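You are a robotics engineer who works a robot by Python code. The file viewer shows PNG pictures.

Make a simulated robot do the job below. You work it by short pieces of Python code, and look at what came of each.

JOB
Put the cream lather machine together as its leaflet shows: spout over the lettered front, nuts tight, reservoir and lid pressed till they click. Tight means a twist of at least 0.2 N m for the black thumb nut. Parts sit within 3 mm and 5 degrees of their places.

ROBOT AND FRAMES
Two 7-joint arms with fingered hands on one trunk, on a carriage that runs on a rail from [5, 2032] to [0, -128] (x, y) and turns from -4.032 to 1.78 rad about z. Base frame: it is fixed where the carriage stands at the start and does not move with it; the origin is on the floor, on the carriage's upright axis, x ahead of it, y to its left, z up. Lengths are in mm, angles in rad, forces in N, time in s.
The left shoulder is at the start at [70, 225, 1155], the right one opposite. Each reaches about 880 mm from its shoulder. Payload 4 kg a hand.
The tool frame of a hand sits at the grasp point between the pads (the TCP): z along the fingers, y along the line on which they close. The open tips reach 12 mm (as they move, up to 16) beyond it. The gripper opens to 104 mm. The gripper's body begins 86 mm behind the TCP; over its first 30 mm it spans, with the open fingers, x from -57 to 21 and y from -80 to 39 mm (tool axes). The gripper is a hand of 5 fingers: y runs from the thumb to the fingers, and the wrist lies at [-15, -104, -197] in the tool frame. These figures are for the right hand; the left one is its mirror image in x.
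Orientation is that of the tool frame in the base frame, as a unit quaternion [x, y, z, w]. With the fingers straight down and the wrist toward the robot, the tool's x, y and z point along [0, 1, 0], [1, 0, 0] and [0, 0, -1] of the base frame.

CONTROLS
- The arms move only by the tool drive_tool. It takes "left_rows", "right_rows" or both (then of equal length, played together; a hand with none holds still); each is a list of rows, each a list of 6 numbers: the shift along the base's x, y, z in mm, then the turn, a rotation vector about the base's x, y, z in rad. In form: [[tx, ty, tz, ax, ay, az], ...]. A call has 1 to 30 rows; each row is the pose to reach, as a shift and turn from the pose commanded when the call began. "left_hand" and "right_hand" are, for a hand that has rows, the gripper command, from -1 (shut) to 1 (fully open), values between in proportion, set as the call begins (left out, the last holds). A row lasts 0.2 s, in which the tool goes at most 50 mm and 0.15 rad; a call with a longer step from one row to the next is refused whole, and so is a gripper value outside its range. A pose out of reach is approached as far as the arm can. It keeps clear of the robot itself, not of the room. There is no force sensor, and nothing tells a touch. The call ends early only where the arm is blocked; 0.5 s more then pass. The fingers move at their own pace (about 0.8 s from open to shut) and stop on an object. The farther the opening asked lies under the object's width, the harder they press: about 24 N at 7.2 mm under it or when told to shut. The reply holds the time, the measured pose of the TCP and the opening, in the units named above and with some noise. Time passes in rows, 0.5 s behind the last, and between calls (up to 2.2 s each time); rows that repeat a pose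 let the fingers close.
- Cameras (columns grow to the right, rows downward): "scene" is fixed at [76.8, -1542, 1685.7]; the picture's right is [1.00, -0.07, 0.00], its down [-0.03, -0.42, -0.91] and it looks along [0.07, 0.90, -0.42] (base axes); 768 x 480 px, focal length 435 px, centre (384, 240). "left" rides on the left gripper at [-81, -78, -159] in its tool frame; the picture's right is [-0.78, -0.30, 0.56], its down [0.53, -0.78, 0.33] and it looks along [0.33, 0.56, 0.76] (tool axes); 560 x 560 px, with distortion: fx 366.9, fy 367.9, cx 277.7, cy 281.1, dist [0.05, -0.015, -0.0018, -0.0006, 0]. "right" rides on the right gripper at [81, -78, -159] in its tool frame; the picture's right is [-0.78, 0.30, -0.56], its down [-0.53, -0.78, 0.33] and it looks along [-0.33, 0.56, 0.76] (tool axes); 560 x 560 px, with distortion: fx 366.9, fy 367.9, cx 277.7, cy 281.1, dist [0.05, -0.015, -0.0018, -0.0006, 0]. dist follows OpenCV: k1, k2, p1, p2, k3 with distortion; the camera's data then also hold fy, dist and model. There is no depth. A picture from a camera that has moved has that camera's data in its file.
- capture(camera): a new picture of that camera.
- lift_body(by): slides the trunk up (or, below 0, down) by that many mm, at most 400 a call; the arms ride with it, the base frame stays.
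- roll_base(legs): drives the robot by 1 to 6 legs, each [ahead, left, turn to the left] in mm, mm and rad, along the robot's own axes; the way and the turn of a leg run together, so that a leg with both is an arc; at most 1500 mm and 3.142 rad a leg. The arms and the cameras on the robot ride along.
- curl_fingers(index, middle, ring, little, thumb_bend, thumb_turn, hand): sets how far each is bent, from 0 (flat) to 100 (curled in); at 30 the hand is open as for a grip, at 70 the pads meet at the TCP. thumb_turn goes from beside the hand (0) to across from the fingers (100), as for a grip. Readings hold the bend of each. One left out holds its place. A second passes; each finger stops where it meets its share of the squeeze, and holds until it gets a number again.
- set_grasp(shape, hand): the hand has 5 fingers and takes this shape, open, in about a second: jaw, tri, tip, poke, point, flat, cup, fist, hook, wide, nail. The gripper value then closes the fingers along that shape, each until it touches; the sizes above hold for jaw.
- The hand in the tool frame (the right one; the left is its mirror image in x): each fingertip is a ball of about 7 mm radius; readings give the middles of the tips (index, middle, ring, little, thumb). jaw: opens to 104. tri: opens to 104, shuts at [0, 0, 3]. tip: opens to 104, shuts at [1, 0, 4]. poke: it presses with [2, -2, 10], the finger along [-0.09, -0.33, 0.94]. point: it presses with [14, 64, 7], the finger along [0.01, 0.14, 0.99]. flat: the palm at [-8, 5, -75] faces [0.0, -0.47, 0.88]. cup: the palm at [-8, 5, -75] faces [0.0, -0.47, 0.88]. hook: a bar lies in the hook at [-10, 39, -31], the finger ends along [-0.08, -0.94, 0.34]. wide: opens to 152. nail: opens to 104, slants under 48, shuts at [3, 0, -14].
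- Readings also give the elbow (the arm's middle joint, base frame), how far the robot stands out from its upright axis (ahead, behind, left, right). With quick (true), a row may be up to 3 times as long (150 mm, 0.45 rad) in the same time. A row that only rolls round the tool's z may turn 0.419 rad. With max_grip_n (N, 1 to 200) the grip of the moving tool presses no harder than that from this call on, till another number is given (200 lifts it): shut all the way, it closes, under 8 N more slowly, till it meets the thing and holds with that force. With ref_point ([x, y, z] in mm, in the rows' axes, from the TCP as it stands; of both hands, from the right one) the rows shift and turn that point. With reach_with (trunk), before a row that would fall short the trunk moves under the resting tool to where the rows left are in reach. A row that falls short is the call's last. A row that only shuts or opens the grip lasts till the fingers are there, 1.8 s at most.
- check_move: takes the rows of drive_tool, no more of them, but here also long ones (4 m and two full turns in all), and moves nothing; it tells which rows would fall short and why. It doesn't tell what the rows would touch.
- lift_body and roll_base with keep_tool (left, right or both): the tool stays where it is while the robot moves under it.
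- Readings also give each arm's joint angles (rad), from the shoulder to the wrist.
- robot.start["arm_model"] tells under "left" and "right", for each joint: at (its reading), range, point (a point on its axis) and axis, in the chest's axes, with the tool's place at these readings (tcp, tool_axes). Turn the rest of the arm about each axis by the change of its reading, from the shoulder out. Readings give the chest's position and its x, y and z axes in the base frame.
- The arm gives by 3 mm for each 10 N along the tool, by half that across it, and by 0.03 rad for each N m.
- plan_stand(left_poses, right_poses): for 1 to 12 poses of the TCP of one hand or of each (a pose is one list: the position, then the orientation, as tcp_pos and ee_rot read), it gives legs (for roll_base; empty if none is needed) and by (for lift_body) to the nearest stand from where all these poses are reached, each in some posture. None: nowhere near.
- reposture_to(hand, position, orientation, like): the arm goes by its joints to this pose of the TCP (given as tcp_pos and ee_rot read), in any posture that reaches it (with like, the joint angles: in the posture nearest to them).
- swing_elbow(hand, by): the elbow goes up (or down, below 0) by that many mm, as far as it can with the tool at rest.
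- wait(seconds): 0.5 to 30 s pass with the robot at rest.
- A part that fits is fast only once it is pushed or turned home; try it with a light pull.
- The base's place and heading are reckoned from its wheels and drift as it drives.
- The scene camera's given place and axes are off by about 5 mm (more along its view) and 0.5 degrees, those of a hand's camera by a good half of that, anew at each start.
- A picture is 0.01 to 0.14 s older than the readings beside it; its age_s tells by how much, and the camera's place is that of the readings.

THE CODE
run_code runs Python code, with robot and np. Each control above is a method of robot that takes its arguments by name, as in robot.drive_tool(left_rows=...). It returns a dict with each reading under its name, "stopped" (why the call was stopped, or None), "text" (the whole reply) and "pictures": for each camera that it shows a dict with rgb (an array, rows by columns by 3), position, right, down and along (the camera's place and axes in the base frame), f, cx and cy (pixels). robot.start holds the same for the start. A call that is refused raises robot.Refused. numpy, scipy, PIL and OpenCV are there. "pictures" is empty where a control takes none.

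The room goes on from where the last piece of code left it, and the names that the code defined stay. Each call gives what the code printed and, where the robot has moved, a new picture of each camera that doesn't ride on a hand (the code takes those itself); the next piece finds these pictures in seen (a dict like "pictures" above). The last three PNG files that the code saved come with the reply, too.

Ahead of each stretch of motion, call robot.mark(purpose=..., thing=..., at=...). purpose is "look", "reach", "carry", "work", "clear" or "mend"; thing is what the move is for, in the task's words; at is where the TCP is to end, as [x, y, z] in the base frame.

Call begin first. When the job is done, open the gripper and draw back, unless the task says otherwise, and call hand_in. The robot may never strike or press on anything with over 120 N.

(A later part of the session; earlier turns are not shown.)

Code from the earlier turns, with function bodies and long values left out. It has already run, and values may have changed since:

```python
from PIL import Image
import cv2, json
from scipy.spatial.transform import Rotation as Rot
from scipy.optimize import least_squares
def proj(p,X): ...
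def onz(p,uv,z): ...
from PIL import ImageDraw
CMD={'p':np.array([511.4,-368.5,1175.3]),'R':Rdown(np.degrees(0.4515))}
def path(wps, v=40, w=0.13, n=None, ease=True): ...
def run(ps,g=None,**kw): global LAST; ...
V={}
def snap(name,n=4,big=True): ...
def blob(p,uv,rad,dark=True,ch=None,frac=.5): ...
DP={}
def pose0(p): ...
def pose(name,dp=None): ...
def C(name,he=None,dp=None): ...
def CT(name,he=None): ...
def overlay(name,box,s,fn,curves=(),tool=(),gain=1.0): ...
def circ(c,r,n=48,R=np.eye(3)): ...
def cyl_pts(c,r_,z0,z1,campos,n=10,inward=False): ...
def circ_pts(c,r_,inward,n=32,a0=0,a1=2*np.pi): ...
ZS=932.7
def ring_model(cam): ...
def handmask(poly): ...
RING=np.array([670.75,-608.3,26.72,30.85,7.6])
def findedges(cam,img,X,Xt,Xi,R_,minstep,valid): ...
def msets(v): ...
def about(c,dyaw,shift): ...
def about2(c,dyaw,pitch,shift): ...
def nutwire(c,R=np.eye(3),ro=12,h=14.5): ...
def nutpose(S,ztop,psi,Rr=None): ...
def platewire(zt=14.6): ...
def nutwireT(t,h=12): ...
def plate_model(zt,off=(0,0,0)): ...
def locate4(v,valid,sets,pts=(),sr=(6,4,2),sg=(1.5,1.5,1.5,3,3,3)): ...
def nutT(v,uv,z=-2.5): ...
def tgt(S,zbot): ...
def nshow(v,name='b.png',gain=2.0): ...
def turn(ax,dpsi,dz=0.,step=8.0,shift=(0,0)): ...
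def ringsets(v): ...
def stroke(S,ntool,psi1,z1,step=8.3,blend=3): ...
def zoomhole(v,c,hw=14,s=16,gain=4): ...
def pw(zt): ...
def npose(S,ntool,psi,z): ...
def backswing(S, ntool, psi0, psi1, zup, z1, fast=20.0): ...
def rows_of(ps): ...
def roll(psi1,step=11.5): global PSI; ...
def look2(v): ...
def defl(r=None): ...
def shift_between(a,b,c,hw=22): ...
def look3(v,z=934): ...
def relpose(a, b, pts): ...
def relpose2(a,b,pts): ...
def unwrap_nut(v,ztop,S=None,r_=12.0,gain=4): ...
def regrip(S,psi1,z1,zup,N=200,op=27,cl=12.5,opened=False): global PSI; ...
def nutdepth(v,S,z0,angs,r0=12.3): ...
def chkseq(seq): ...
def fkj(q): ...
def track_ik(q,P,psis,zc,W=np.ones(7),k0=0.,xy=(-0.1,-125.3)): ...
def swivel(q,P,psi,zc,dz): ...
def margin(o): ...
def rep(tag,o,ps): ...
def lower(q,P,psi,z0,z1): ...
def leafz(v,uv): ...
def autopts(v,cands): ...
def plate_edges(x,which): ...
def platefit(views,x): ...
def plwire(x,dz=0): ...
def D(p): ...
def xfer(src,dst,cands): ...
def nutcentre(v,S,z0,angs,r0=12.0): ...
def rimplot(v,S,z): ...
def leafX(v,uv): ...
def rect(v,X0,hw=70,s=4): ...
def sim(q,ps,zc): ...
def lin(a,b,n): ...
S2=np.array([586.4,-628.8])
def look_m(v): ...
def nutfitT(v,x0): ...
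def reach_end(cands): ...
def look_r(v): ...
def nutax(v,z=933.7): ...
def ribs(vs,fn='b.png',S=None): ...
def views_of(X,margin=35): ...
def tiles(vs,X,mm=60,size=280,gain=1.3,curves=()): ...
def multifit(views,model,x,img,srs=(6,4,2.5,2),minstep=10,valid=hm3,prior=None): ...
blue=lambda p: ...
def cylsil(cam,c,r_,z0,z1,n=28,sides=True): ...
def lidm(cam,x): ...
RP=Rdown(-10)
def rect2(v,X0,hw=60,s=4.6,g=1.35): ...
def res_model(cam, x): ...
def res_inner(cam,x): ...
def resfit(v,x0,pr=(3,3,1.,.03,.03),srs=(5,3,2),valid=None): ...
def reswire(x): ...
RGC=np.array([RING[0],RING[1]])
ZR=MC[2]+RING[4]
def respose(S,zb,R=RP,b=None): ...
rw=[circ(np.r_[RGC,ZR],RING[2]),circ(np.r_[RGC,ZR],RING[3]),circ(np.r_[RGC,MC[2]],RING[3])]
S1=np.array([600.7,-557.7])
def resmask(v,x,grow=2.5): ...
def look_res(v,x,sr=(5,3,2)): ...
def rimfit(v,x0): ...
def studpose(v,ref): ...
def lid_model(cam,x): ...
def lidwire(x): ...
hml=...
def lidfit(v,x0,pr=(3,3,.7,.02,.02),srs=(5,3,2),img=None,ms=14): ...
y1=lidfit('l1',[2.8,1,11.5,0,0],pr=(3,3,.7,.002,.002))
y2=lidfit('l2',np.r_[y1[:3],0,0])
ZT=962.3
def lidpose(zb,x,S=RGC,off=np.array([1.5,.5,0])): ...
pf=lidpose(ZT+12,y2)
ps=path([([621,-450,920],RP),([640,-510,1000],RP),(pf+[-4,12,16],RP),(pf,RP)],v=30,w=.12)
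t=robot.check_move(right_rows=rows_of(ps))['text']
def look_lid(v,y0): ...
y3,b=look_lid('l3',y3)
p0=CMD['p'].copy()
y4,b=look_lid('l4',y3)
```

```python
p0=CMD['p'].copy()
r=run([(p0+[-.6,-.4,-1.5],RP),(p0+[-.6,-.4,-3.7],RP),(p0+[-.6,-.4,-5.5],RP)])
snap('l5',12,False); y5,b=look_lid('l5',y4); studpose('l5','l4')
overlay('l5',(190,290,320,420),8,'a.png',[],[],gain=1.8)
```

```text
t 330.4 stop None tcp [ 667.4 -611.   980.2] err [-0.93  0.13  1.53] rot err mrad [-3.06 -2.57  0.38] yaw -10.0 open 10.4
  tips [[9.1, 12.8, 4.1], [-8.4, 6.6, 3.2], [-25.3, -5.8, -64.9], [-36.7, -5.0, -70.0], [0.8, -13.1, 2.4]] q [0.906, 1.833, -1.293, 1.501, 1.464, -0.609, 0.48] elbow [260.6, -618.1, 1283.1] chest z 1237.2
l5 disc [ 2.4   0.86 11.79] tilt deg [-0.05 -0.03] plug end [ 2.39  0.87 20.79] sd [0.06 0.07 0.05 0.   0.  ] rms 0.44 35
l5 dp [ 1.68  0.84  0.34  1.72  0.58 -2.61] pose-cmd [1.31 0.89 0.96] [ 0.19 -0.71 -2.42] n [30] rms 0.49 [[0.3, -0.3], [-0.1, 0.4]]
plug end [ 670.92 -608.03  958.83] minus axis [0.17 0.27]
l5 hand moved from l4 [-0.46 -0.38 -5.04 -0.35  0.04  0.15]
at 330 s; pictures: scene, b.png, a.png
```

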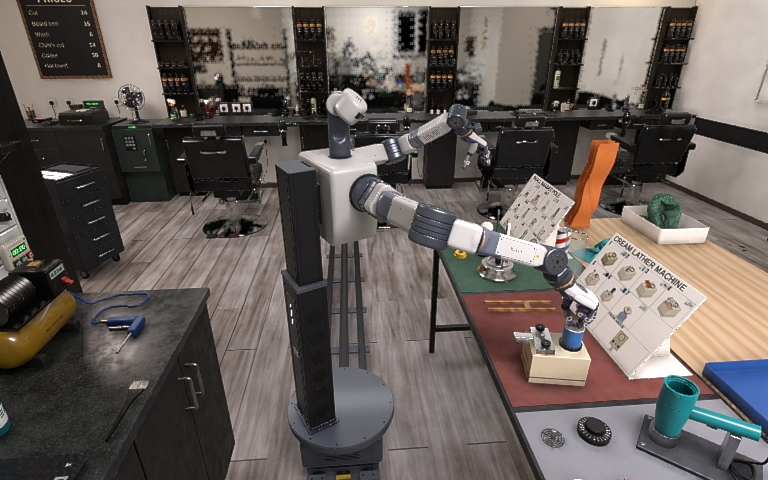

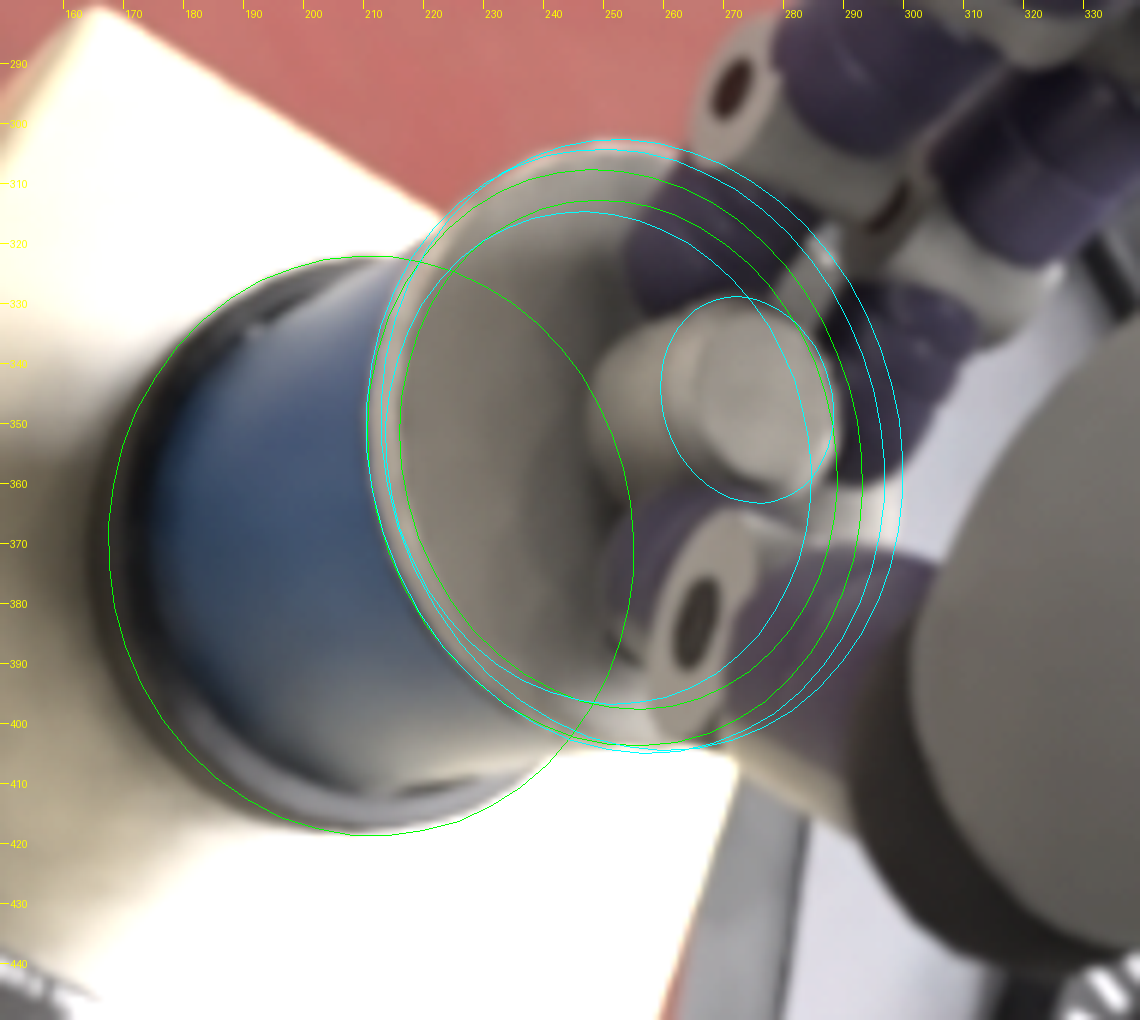

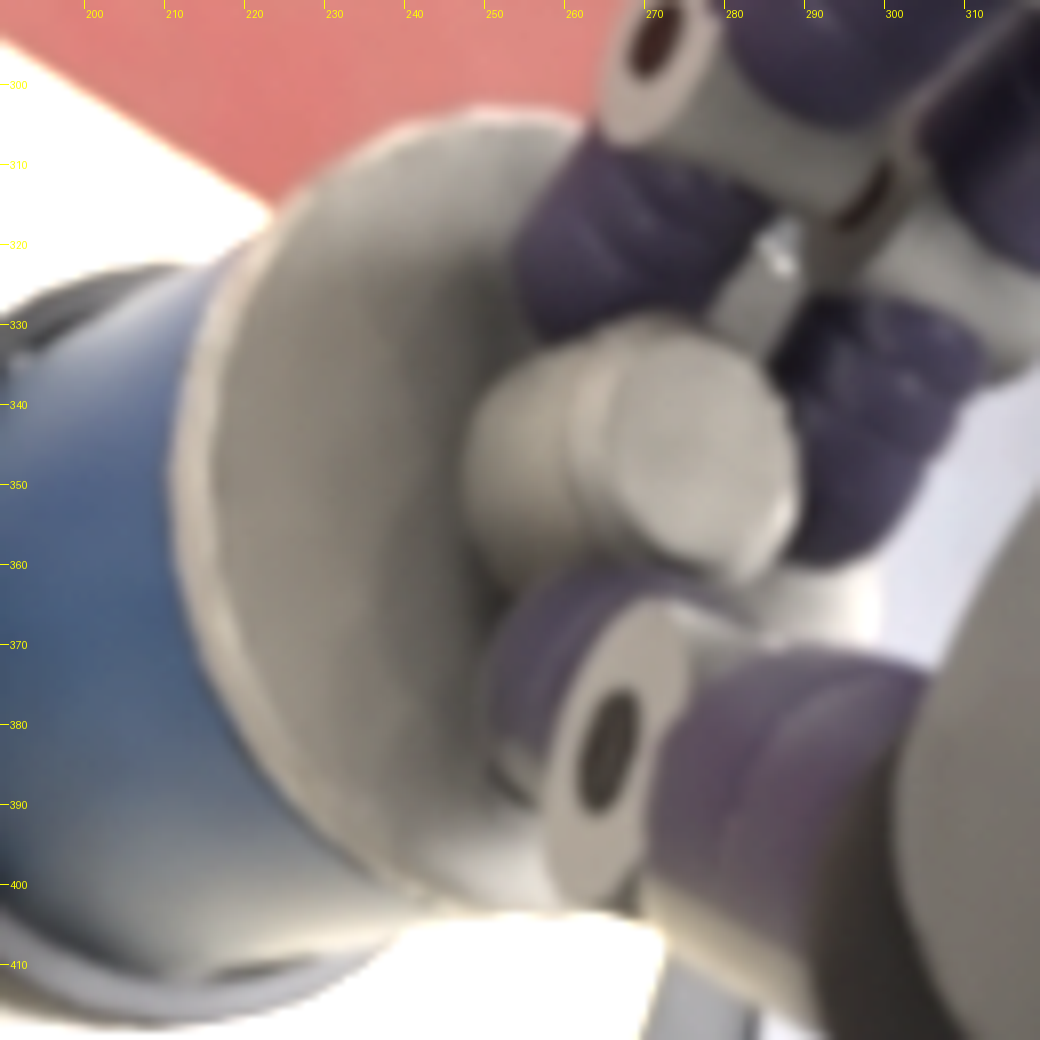

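```python
p0=CMD['p'].copy()
robot.mark(purpose="work",thing="press the white lid home",at=[float(x) for x in p0+[0,0,-13]])
r=run([(p0+[0,0,-2.5],RP),(p0+[0,0,-5],RP),(p0+[0,0,-7],RP)])
snap('l6',8,False); d6=studpose('l6','l5'); y6=lidfit('l6',y5,pr=(2,2,3,.01,.01))
r=run([(p0+[0,0,-10],RP),(p0+[0,0,-13],RP)])
snap('l7',8,False); d7=studpose('l7','l5'); y7=lidfit('l7',y6,pr=(2,2,3,.01,.01))
overlay('l6',(160,290,320,430),6.5,'a.png',[],[],gain=1.6)
overlay('l7',(160,290,320,430),6.5,'b.png',[],[],gain=1.6)
```

```text
t 331.7 stop None tcp [ 668.8 -611.   979.3] err [0.47 0.13 7.63] rot err mrad [ 2.08 -8.7  -2.43] yaw -10.1 open 10.5
  tips [[8.5, 13.5, 4.4], [-8.4, 6.6, 3.2], [-25.3, -5.8, -64.9], [-36.7, -5.0, -70.0], [0.8, -13.1, 2.4]] q [0.902, 1.829, -1.3, 1.497, 1.468, -0.595, 0.48] elbow [262.9, -620.6, 1283.0] chest z 1236.9
l6 hand moved from l5 [-0.52  0.33 -1.25  1.38 -6.37 -0.49]
l6 disc [ 1.98  1.7  14.66] tilt deg [-0.14  4.06] plug end [ 2.62  1.72 23.64] sd [0.28 0.35 0.84 0.01 0.01] rms 0.76 37
t 332.5 stop None tcp [ 668.7 -611.4  979.1] err [ 0.37 -0.27 13.43] rot err mrad [  0.05 -15.61  -5.25] yaw -10.3 open 10.4
  tips [[9.1, 12.9, 3.3], [-8.4, 6.6, 3.2], [-25.3, -5.8, -64.9], [-36.7, -5.0, -70.0], [0.8, -13.1, 2.4]] q [0.901, 1.827, -1.304, 1.494, 1.464, -0.588, 0.485] elbow [261.5, -621.2, 1283.7] chest z 1237.1
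l7 hand moved from l5 [ -0.49   0.05  -1.43   1.88 -11.47  -2.77]
l7 disc [ 2.51  1.02 12.51] tilt deg [-0.43  1.97] plug end [ 2.82  1.08 21.5 ] sd [0.2  0.24 0.54 0.01 0.01] rms 0.55 36
at 333 s; pictures: scene, a.png, b.png
```

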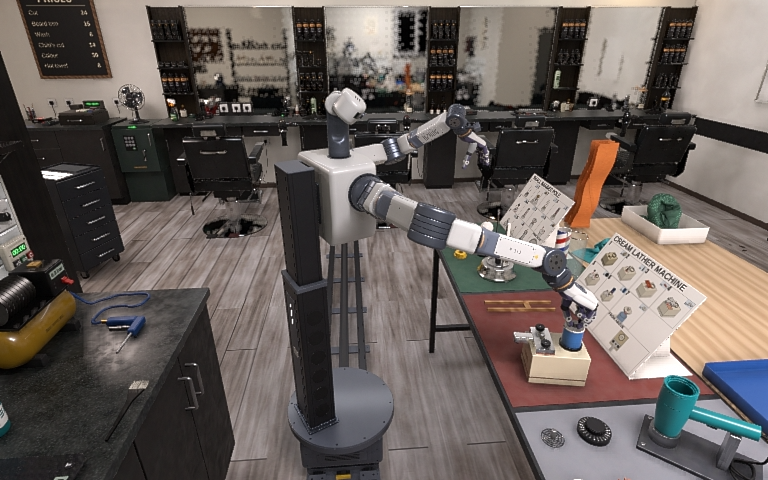

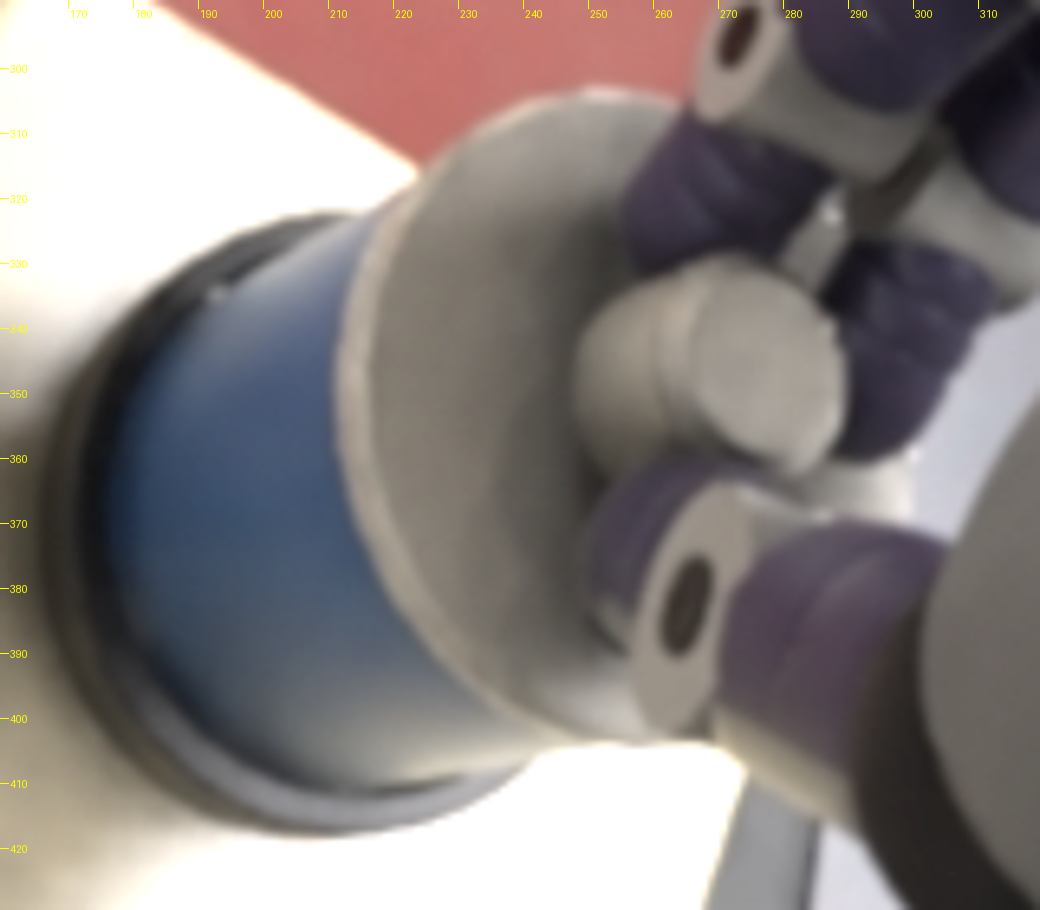

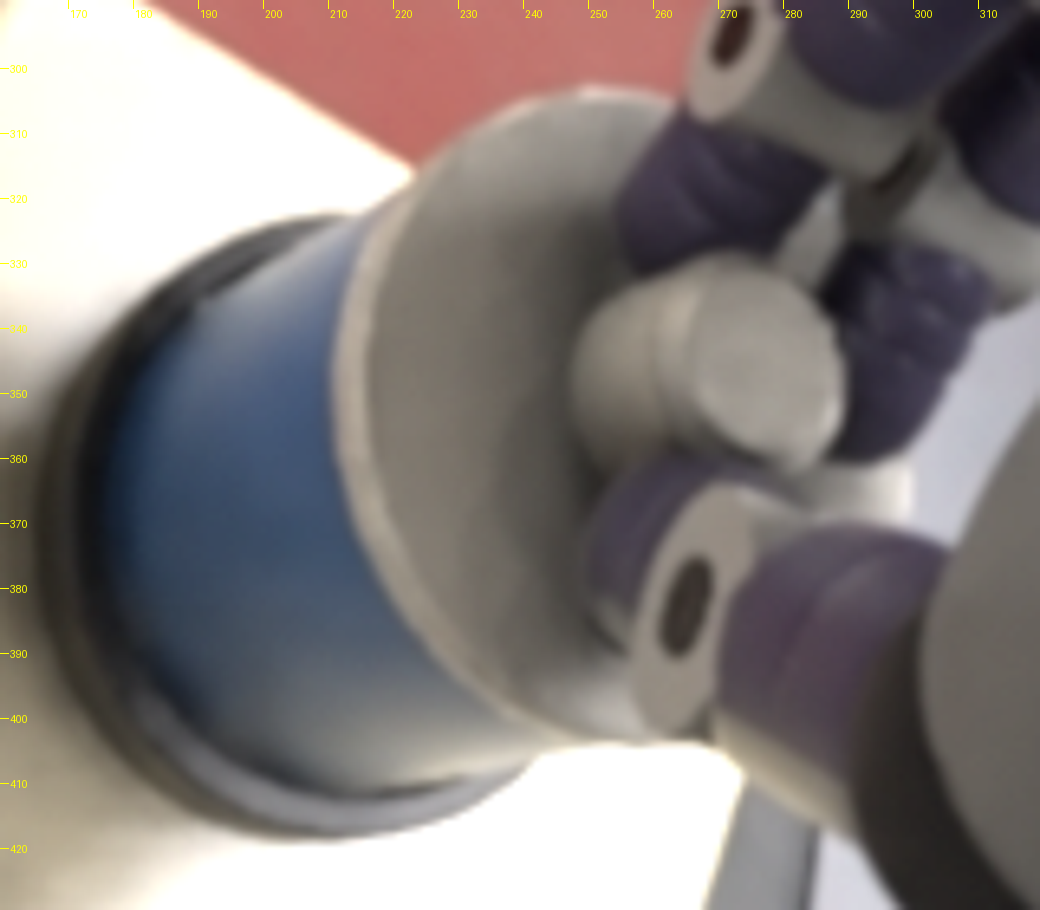

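```python
robot.mark(purpose="work",thing="light pull on the white lid",at=[float(x) for x in p0+[0,0,1.3]])
r=run([(p0+[0,0,-8],RP),(p0+[0,0,-3],RP),(p0+[0,0,-.3],RP),(p0+[0,0,1.3],RP)])
snap('l8',12,False); d8=studpose('l8','l5'); y8=lidfit('l8',y5,pr=(2,2,.3,.005,.005))
Image.fromarray(np.hstack([np.clip(V[v]['rgb'][290:430,160:320]*1.6,0,255).astype(np.uint8) for v in('l5','l7','l8')])).resize((1440,420),Image.BICUBIC).save('b.png')
overlay('l8',(160,290,320,430),6.5,'a.png',[],[],gain=1.6)
```

```text
t 333.8 stop None tcp [ 668.  -610.1  981.2] err [-0.33  1.03  1.23] rot err mrad [-1.53 -1.29 -2.43] yaw -10.1 open 11.1
  tips [[9.1, 14.3, 3.8], [-10.2, 7.4, 2.4], [-25.3, -5.8, -64.9], [-36.7, -5.0, -70.0], [-0.5, -12.3, 1.7]] q [0.902, 1.833, -1.29, 1.501, 1.468, -0.611, 0.476] elbow [260.2, -619.6, 1284.6] chest z 1235.9
l8 hand moved from l5 [ 0.28 -0.39  0.57 -0.05  0.24  0.08]
l8 disc [ 3.23  1.47 11.77] tilt deg [-0.09 -0.06] plug end [ 3.22  1.48 20.77] sd [0.1  0.13 0.28 0.01 0.01] rms 0.51 35
at 334 s; pictures: scene, b.png, a.png
```

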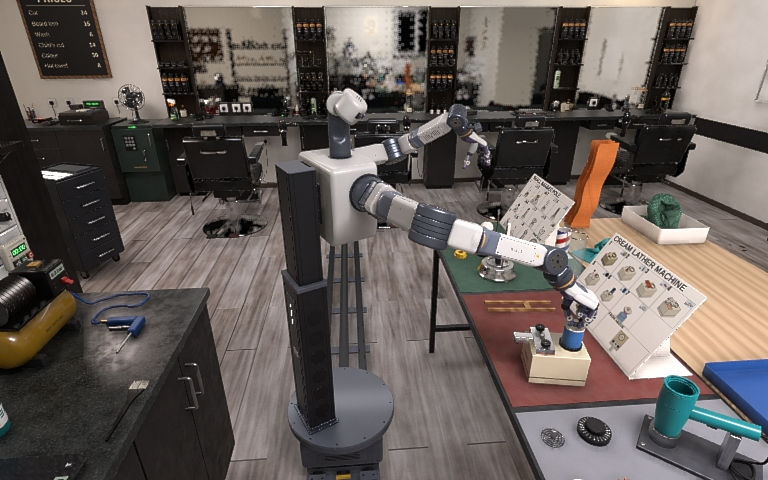

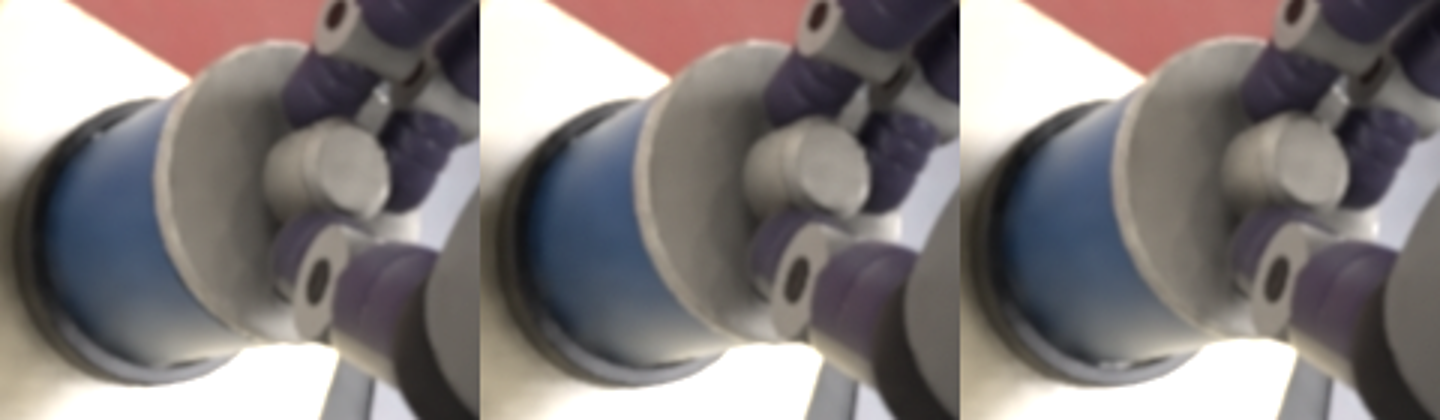

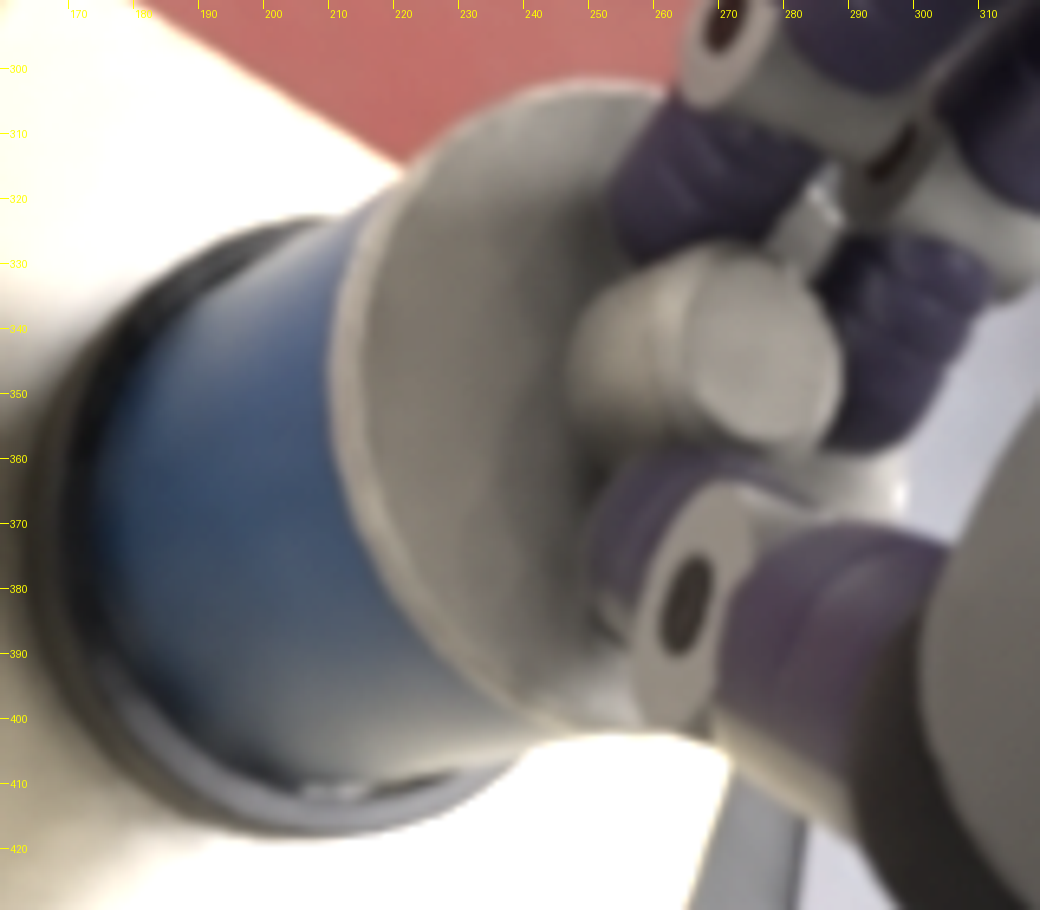

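```python
def setpose_rel(v,ref,d):
    Pp,Rp=pose(ref); P1=Pp+d[:3]; R1=Rot.from_rotvec(d[3:]*1e-3).as_matrix()@Rp; P0,R0=pose0(V[v])
    DP[v]=np.r_[P1-P0,Rot.from_matrix(R1@R0.T).as_rotvec()*1e3]
for v,d in(('l6',d6),('l7',d7),('l8',d8)): setpose_rel(v,'l5',d)
def lid_world(v,z0=967.,free=True):
    cam=C(v); x=np.array([RGC[0],RGC[1],z0]); x0=x.copy()
    def m(y):
        az=np.arctan2(cam['position'][1]-y[1],cam['position'][0]-y[0])
        o=[circ_pts([y[0],y[1],y[2]-3.3],27,True,50,az-np.radians(80),az+np.radians(75)),circ_pts([y[0],y[1],y[2]-.6],27,True,16,az-np.radians(125),az-np.radians(92))]
        return [np.concatenate([a[i] for a in o]) for i in range(3)]
    for R_ in(3,2,1.5):
        X,Xt,Xi=m(x); ok,E,n=findedges(cam,V[v]['rgb'].astype(float),X,Xt,Xi,R_,14,hml)
        S=least_squares(lambda y:np.r_[((proj(cam,m(y)[0])-E)*n).sum(1)[ok]/.3,(y-x0)/np.array([.02,.02,5])],x,loss='soft_l1'); x=S.x
    u=blob(V[v],proj(cam,np.r_[RGC,z0+14.5][None])[0]+[1,0],3,dark=False)
    print(v,'disc top z',x[2].round(2),'rms',round(.3*np.sqrt(np.mean(S.fun**2)),2),ok.sum()); return x
for v in('l5','l6','l7','l8'): lid_world(v)
# side-on unwrapped strips of the near wall
def wall(v,r_=26.5):
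    cam=C(v); a=np.radians(np.arange(40,210,.5)); zz=np.arange(975,900,-.125); A,Z=np.meshgrid(a,zz)
    X=np.c_[(RGC[0]+r_*np.cos(A)).ravel(),(RGC[1]+r_*np.sin(A)).ravel(),Z.ravel()]; uv=proj(cam,X).reshape(*A.shape,2).astype(np.float32)
    return np.clip(cv2.remap(V[v]['rgb'].astype(np.float32),uv[...,0],uv[...,1],cv2.INTER_CUBIC)*1.6,0,255).astype(np.uint8)
im=Image.fromarray(np.hstack([wall(v) for v in('l5','l7','l8')])); d=ImageDraw.Draw(im)
for z in(962.3,910): d.line([(0,(975-z)*8),(1020,(975-z)*8)],fill=(0,255,0))
im.save('a.png')
```

```text
l5 disc top z 968.71 rms 0.57 50
l6 disc top z 966.36 rms 0.5 54
l7 disc top z 966.5 rms 0.59 54
l8 disc top z 968.92 rms 0.78 34
at 334 s; pictures: a.png
```

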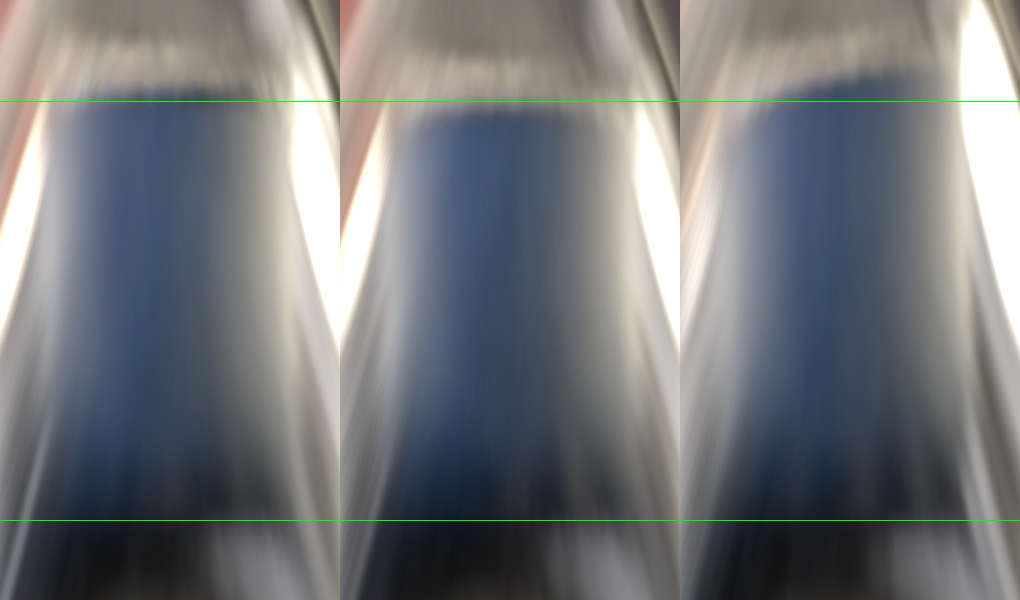

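```python
def sil(v):
    cam=C(v); out=[]
    for z in (925,935,945,952):
        X,Xt,Xi=cyl_pts(RGC,26,z-3,z+3,cam['position'],n=6); ok,E,n=findedges(cam,V[v]['rgb'].astype(float),X,Xt,Xi,2.5,8,None)
        e=((E-proj(cam,X))*n).sum(1); sc_=((X-cam['position'])@cam['along'])/367
        out.append((z,round(float(np.median((e*sc_)[:6])),2),round(float(np.median((e*sc_)[6:])),2)))
    print(v,out)
for v in('r10','l3','l4','l5','l6','l7','l8'): sil(v)
snap('l8b',24,False); DP['l8b']=DP['l8']
def warp_to(v,ref,z):
    # view v redrawn in the camera of ref for things near height z
    t=np.arange(0,150,1/4); A,B=np.meshgrid(160+t,285+t); uv=np.c_[A.ravel(),B.ravel()]; cr=C(ref)
    g=np.array([[onz(cr,np.array([a,b],float),z) for a in np.linspace(160,310,16)] for b in np.linspace(285,435,16)])
    m=proj(C(v),g.reshape(-1,3)).reshape(16,16,2).astype(np.float32)
    mx_=cv2.remap(m,((A-160)/10).astype(np.float32),((B-285)/10).astype(np.float32),cv2.INTER_LINEAR)
    return np.clip(cv2.remap(V[v]['rgb'].astype(np.float32),mx_[...,0],mx_[...,1],cv2.INTER_CUBIC)*1.5,0,255).astype(np.uint8)
W5,W7,W8=[warp_to(v,'l7',945) for v in('l5','l7','l8b')]
df=lambda a,b:np.clip(128+2*(a.astype(int)-b),0,255).astype(np.uint8)
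Image.fromarray(np.vstack([np.hstack([W7,W8]),np.hstack([df(W5,W7),df(W8,W7)])])).save('a.png')
```

```text
r10 [(925, -0.45, 0.0), (935, -1.56, -1.51), (945, 0.21, 0.12), (952, 0.29, 0.23)]
l3 [(925, -0.27, 0.06), (935, -1.6, -1.55), (945, 0.28, 0.15), (952, 0.27, 0.32)]
l4 [(925, -0.26, -0.09), (935, -1.54, -1.49), (945, 0.18, 0.2), (952, 0.06, 0.39)]
l5 [(925, -0.22, -0.09), (935, -1.52, -1.46), (945, 0.03, 0.06), (952, -0.4, 0.03)]
l6 [(925, -0.28, -0.06), (935, -1.51, -1.46), (945, 0.03, 0.0), (952, -0.39, -0.14)]
l7 [(925, -0.31, -0.15), (935, -1.51, -1.45), (945, 0.03, 0.03), (952, -0.45, -0.05)]
l8 [(925, -0.72, 0.45), (935, -1.48, -1.46), (945, -0.56, 0.93), (952, -0.66, 1.12)]
at 334 s; pictures: a.png
```

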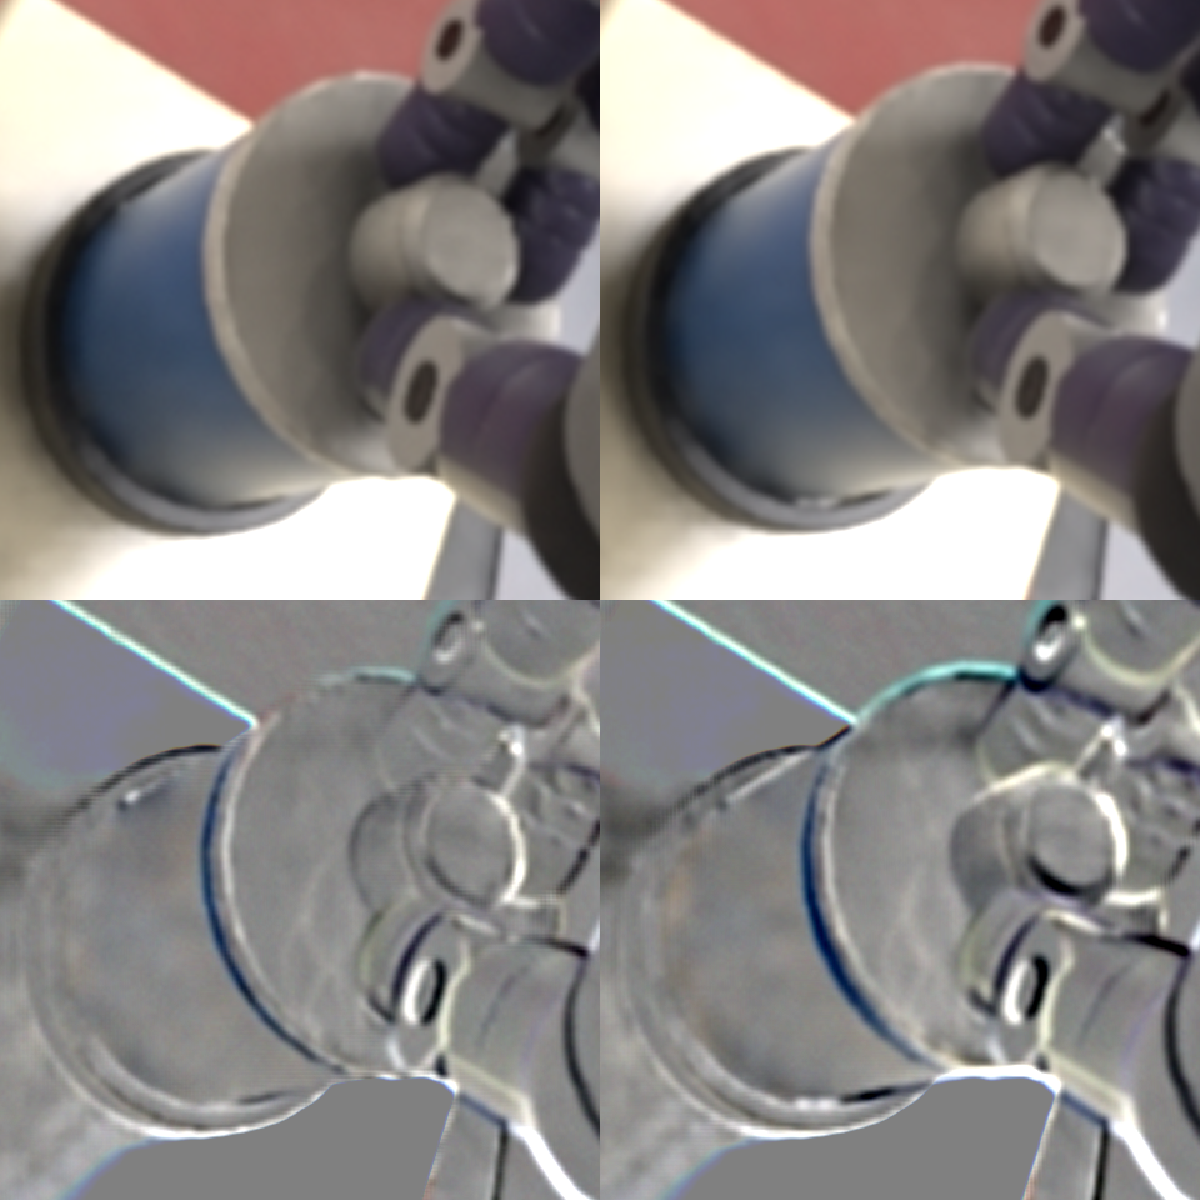

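```python
p1=CMD['p'].copy()
robot.mark(purpose="mend",thing="blue reservoir freed by the pull: lift it clear to press it home again",at=[float(x) for x in p1+[-.5,0,4]])
r=run([(p1+[-.3,0,2],RP),(p1+[-.5,0,4],RP)])
snap('l9',16,False); d9=studpose('l9','l5'); setpose_rel('l9','l5',d9); sil('l9')
overlay('l9',(160,290,320,430),6.5,'a.png',[],[],gain=1.6)
```

```text
t 334.8 stop None tcp [ 667.8 -611.3  983.8] err [-0.03 -0.17 -0.17] rot err mrad [-1.53 -1.29 -2.43] yaw -10.1 open 11.0
  tips [[10.1, 14.2, 3.9], [-7.9, 8.0, 2.8], [-25.3, -5.8, -64.9], [-36.7, -5.0, -70.0], [0.1, -11.8, 2.8]] q [0.902, 1.836, -1.283, 1.503, 1.47, -0.618, 0.475] elbow [260.9, -619.9, 1286.5] chest z 1235.9
l9 hand moved from l5 [ 0.15 -0.26  3.58 -0.56 -0.11  0.13]
l9 [(925, -1.21, 0.77), (935, -1.38, -1.48), (945, -0.98, 1.23), (952, -1.05, 1.39)]
at 335 s; pictures: scene, a.png
```

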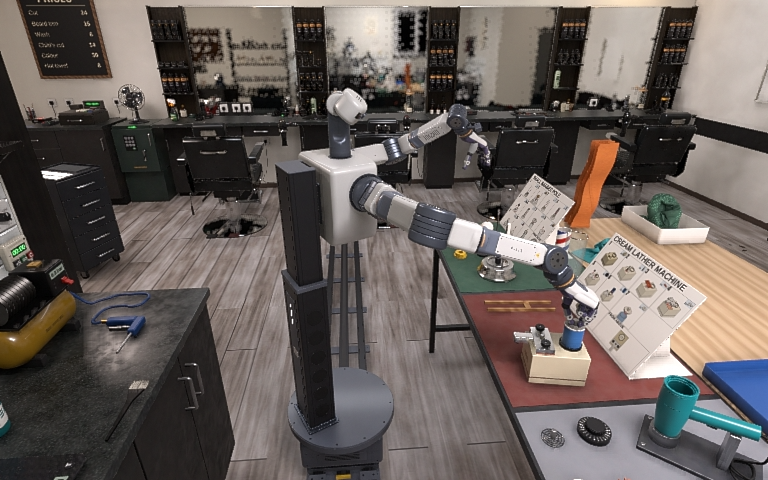

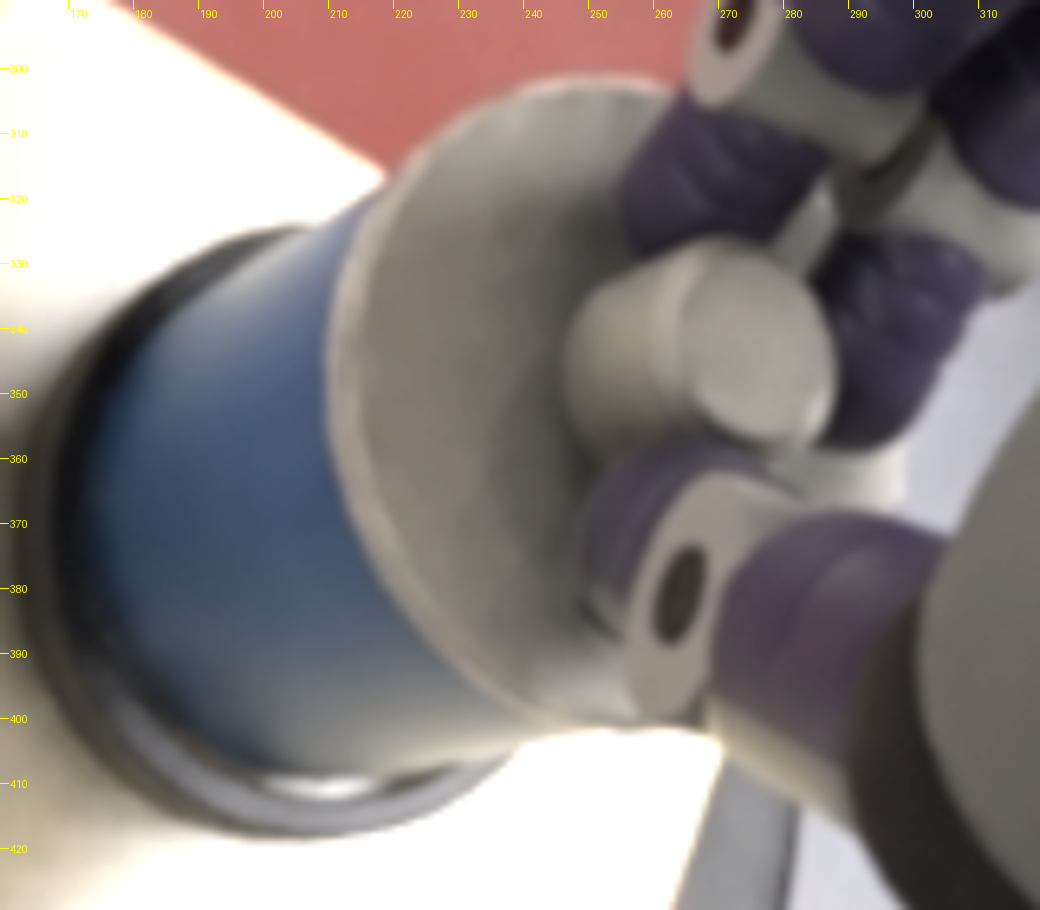

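```python
p1=CMD['p'].copy()
r=run([(p1+[-.5,-.35,3],RP),(p1+[-.8,-.55,6.5],RP)])
snap('l10',16,False); d10=studpose('l10','l5'); setpose_rel('l10','l5',d10); sil('l10')
def asm_fit(v,x0):
    # lid and reservoir as one body in the world: disc top centre, tilt
    cam=C(v); x=np.array(x0,float); x0=x.copy()
    def m(y):
        R=Rot.from_rotvec([y[3],y[4],0]).as_matrix(); c=y[:3]; cp=R.T@(cam['position']-c); az=np.arctan2(cp[1],cp[0])
        o=[circ_pts([0,0,-3.3],27,True,30,az-np.radians(75),az+np.radians(70)),circ_pts([0,0,-.6],27,True,12,az-np.radians(125),az-np.radians(92)),
           cyl_pts([0,0],26,-30,-12,cp,n=8),cyl_pts([0,0],26,-58,-46,cp,n=6),circ_pts([0,0,-63.6],26,True,30,az-np.radians(70),az+np.radians(70))]
        return [np.concatenate([a[i] for a in o])@R.T+c for i in range(3)]
    for R_ in(3,2,1.5):
        X,Xt,Xi=m(x); ok,E,n=findedges(cam,V[v]['rgb'].astype(float),X,Xt,Xi,R_,9,hml)
        S=least_squares(lambda y:np.r_[((proj(cam,m(y)[0])-E)*n).sum(1)[ok]/.4,(y-x0)/np.array([3,3,.3,.04,.04])],x,loss='soft_l1'); x=S.x
    R=Rot.from_rotvec([x[3],x[4],0]).as_matrix(); foot=x[:3]+R@[0,0,-64]
    print(v,'top-axis',(x[:2]-RGC).round(2),'z',x[2].round(1),'tilt',np.degrees(x[3:]).round(2),'foot-axis',(foot[:2]-RGC).round(2),'foot z',foot[2].round(1),'rms',round(.4*np.sqrt(np.mean(S.fun**2)),2),ok.sum())
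    overlay(v,(150,290,320,430),6.5,'b.png',[c@R.T+x[:3] for c in(circ([0,0,-3.3],27),circ([0,0,-63.6],26))]+[circ(np.r_[RGC,ZR],RING[2])],[],gain=1.7); return x
xa=asm_fit('l10',[RGC[0],RGC[1],966.4+1.35+d10[2],0,0])
overlay('l10',(150,290,320,430),6.5,'a.png',[],[],gain=2.0)
```

```text
t 335.8 stop None tcp [ 667.4 -610.5  989.8] err [ 0.37  1.18 -0.67] rot err mrad [-1.53 -1.29 -2.43] yaw -10.1 open 11.1
  tips [[8.8, 14.5, 3.9], [-7.9, 8.0, 2.8], [-25.3, -5.8, -64.9], [-36.7, -5.0, -70.0], [0.1, -11.8, 2.8]] q [0.908, 1.847, -1.272, 1.51, 1.477, -0.634, 0.466] elbow [258.1, -617.8, 1284.8] chest z 1235.9
l10 hand moved from l5 [-0.92 -0.65 10.26 -2.36 -0.77 -0.54]
l10 [(925, -0.03, 0.59), (935, -1.57, -1.52), (945, 0.12, 0.06), (952, 0.09, 0.23)]
l10 top-axis [0.25 0.52] z 978.7 tilt [-0.77  0.41] foot-axis [-0.21 -0.34] foot z 914.7 rms 0.4 84
at 336 s; pictures: scene, b.png, a.png
```

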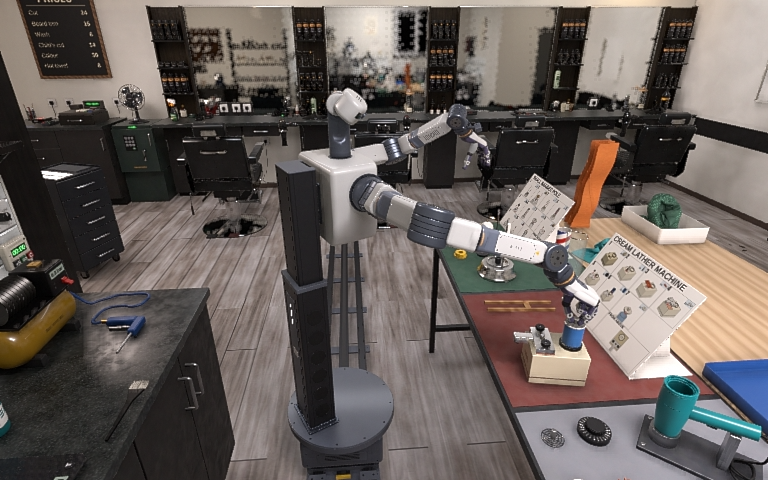

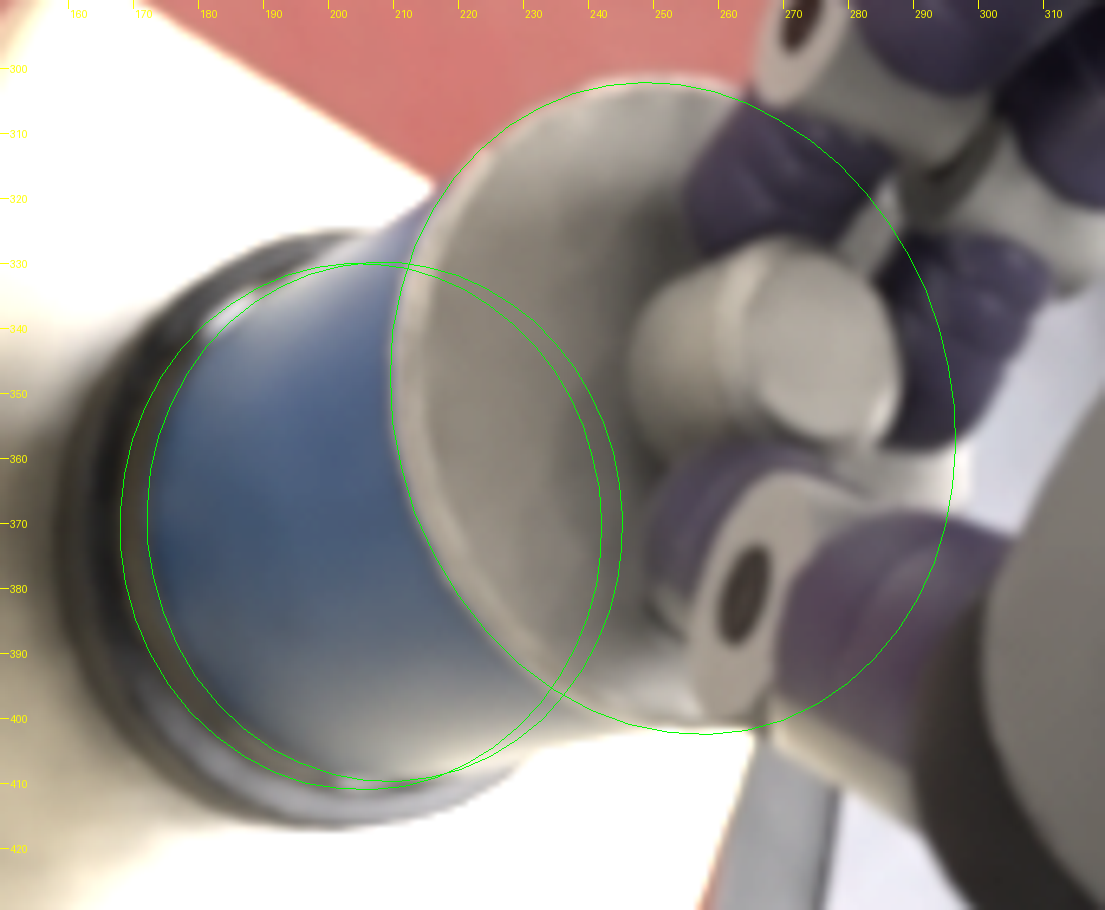

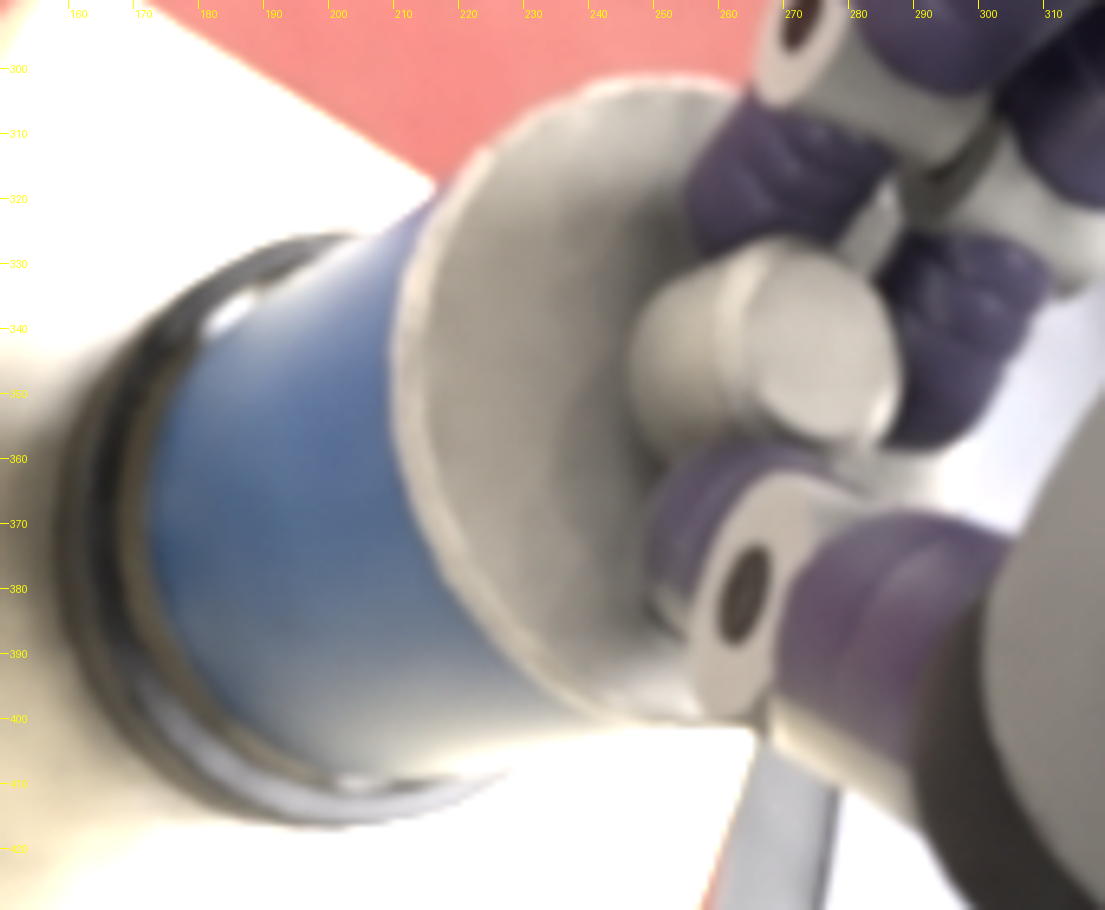

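```python
import inspect
robot.mark(purpose="mend", thing="reservoir", at=[667.3,-611.4,978.0])
p0=CMD['p'].copy()
ps=[(p0+np.array([0.1,0.1,-4.0]),RP),(p0+np.array([0.2,0.25,-8.0]),RP),(p0+np.array([0.2,0.3,-10.5]),RP)]
r=run(ps)
snap('l11',4)
sil('l11'); lid_world('l11')
print(studpose('l11','l5'))
```

```text
t 336.9 stop None tcp [ 666.7 -612.4  980.3] err [-0.53 -1.02  0.33] rot err mrad [-1.53 -1.29 -2.43] yaw -10.1 open 11.1
  tips [[8.8, 14.5, 3.9], [-9.3, 7.8, 3.1], [-25.3, -5.8, -64.9], [-36.7, -5.0, -70.0], [0.0, -10.7, 2.0]] q [0.897, 1.836, -1.29, 1.504, 1.47, -0.607, 0.478] elbow [261.1, -617.6, 1285.5] chest z 1235.9
l11 [(925, -1.45, -0.64), (935, 0.46, -0.8), (945, 1.47, -1.42), (952, 0.97, -1.38)]
l11 disc top z 967.4 rms 3.11 55
l11 hand moved from l5 [-0.66 -0.58  0.42  0.49  0.3   0.01]
[-0.66 -0.58  0.42  0.49  0.3   0.01]
at 337 s; pictures: scene, a.png
```

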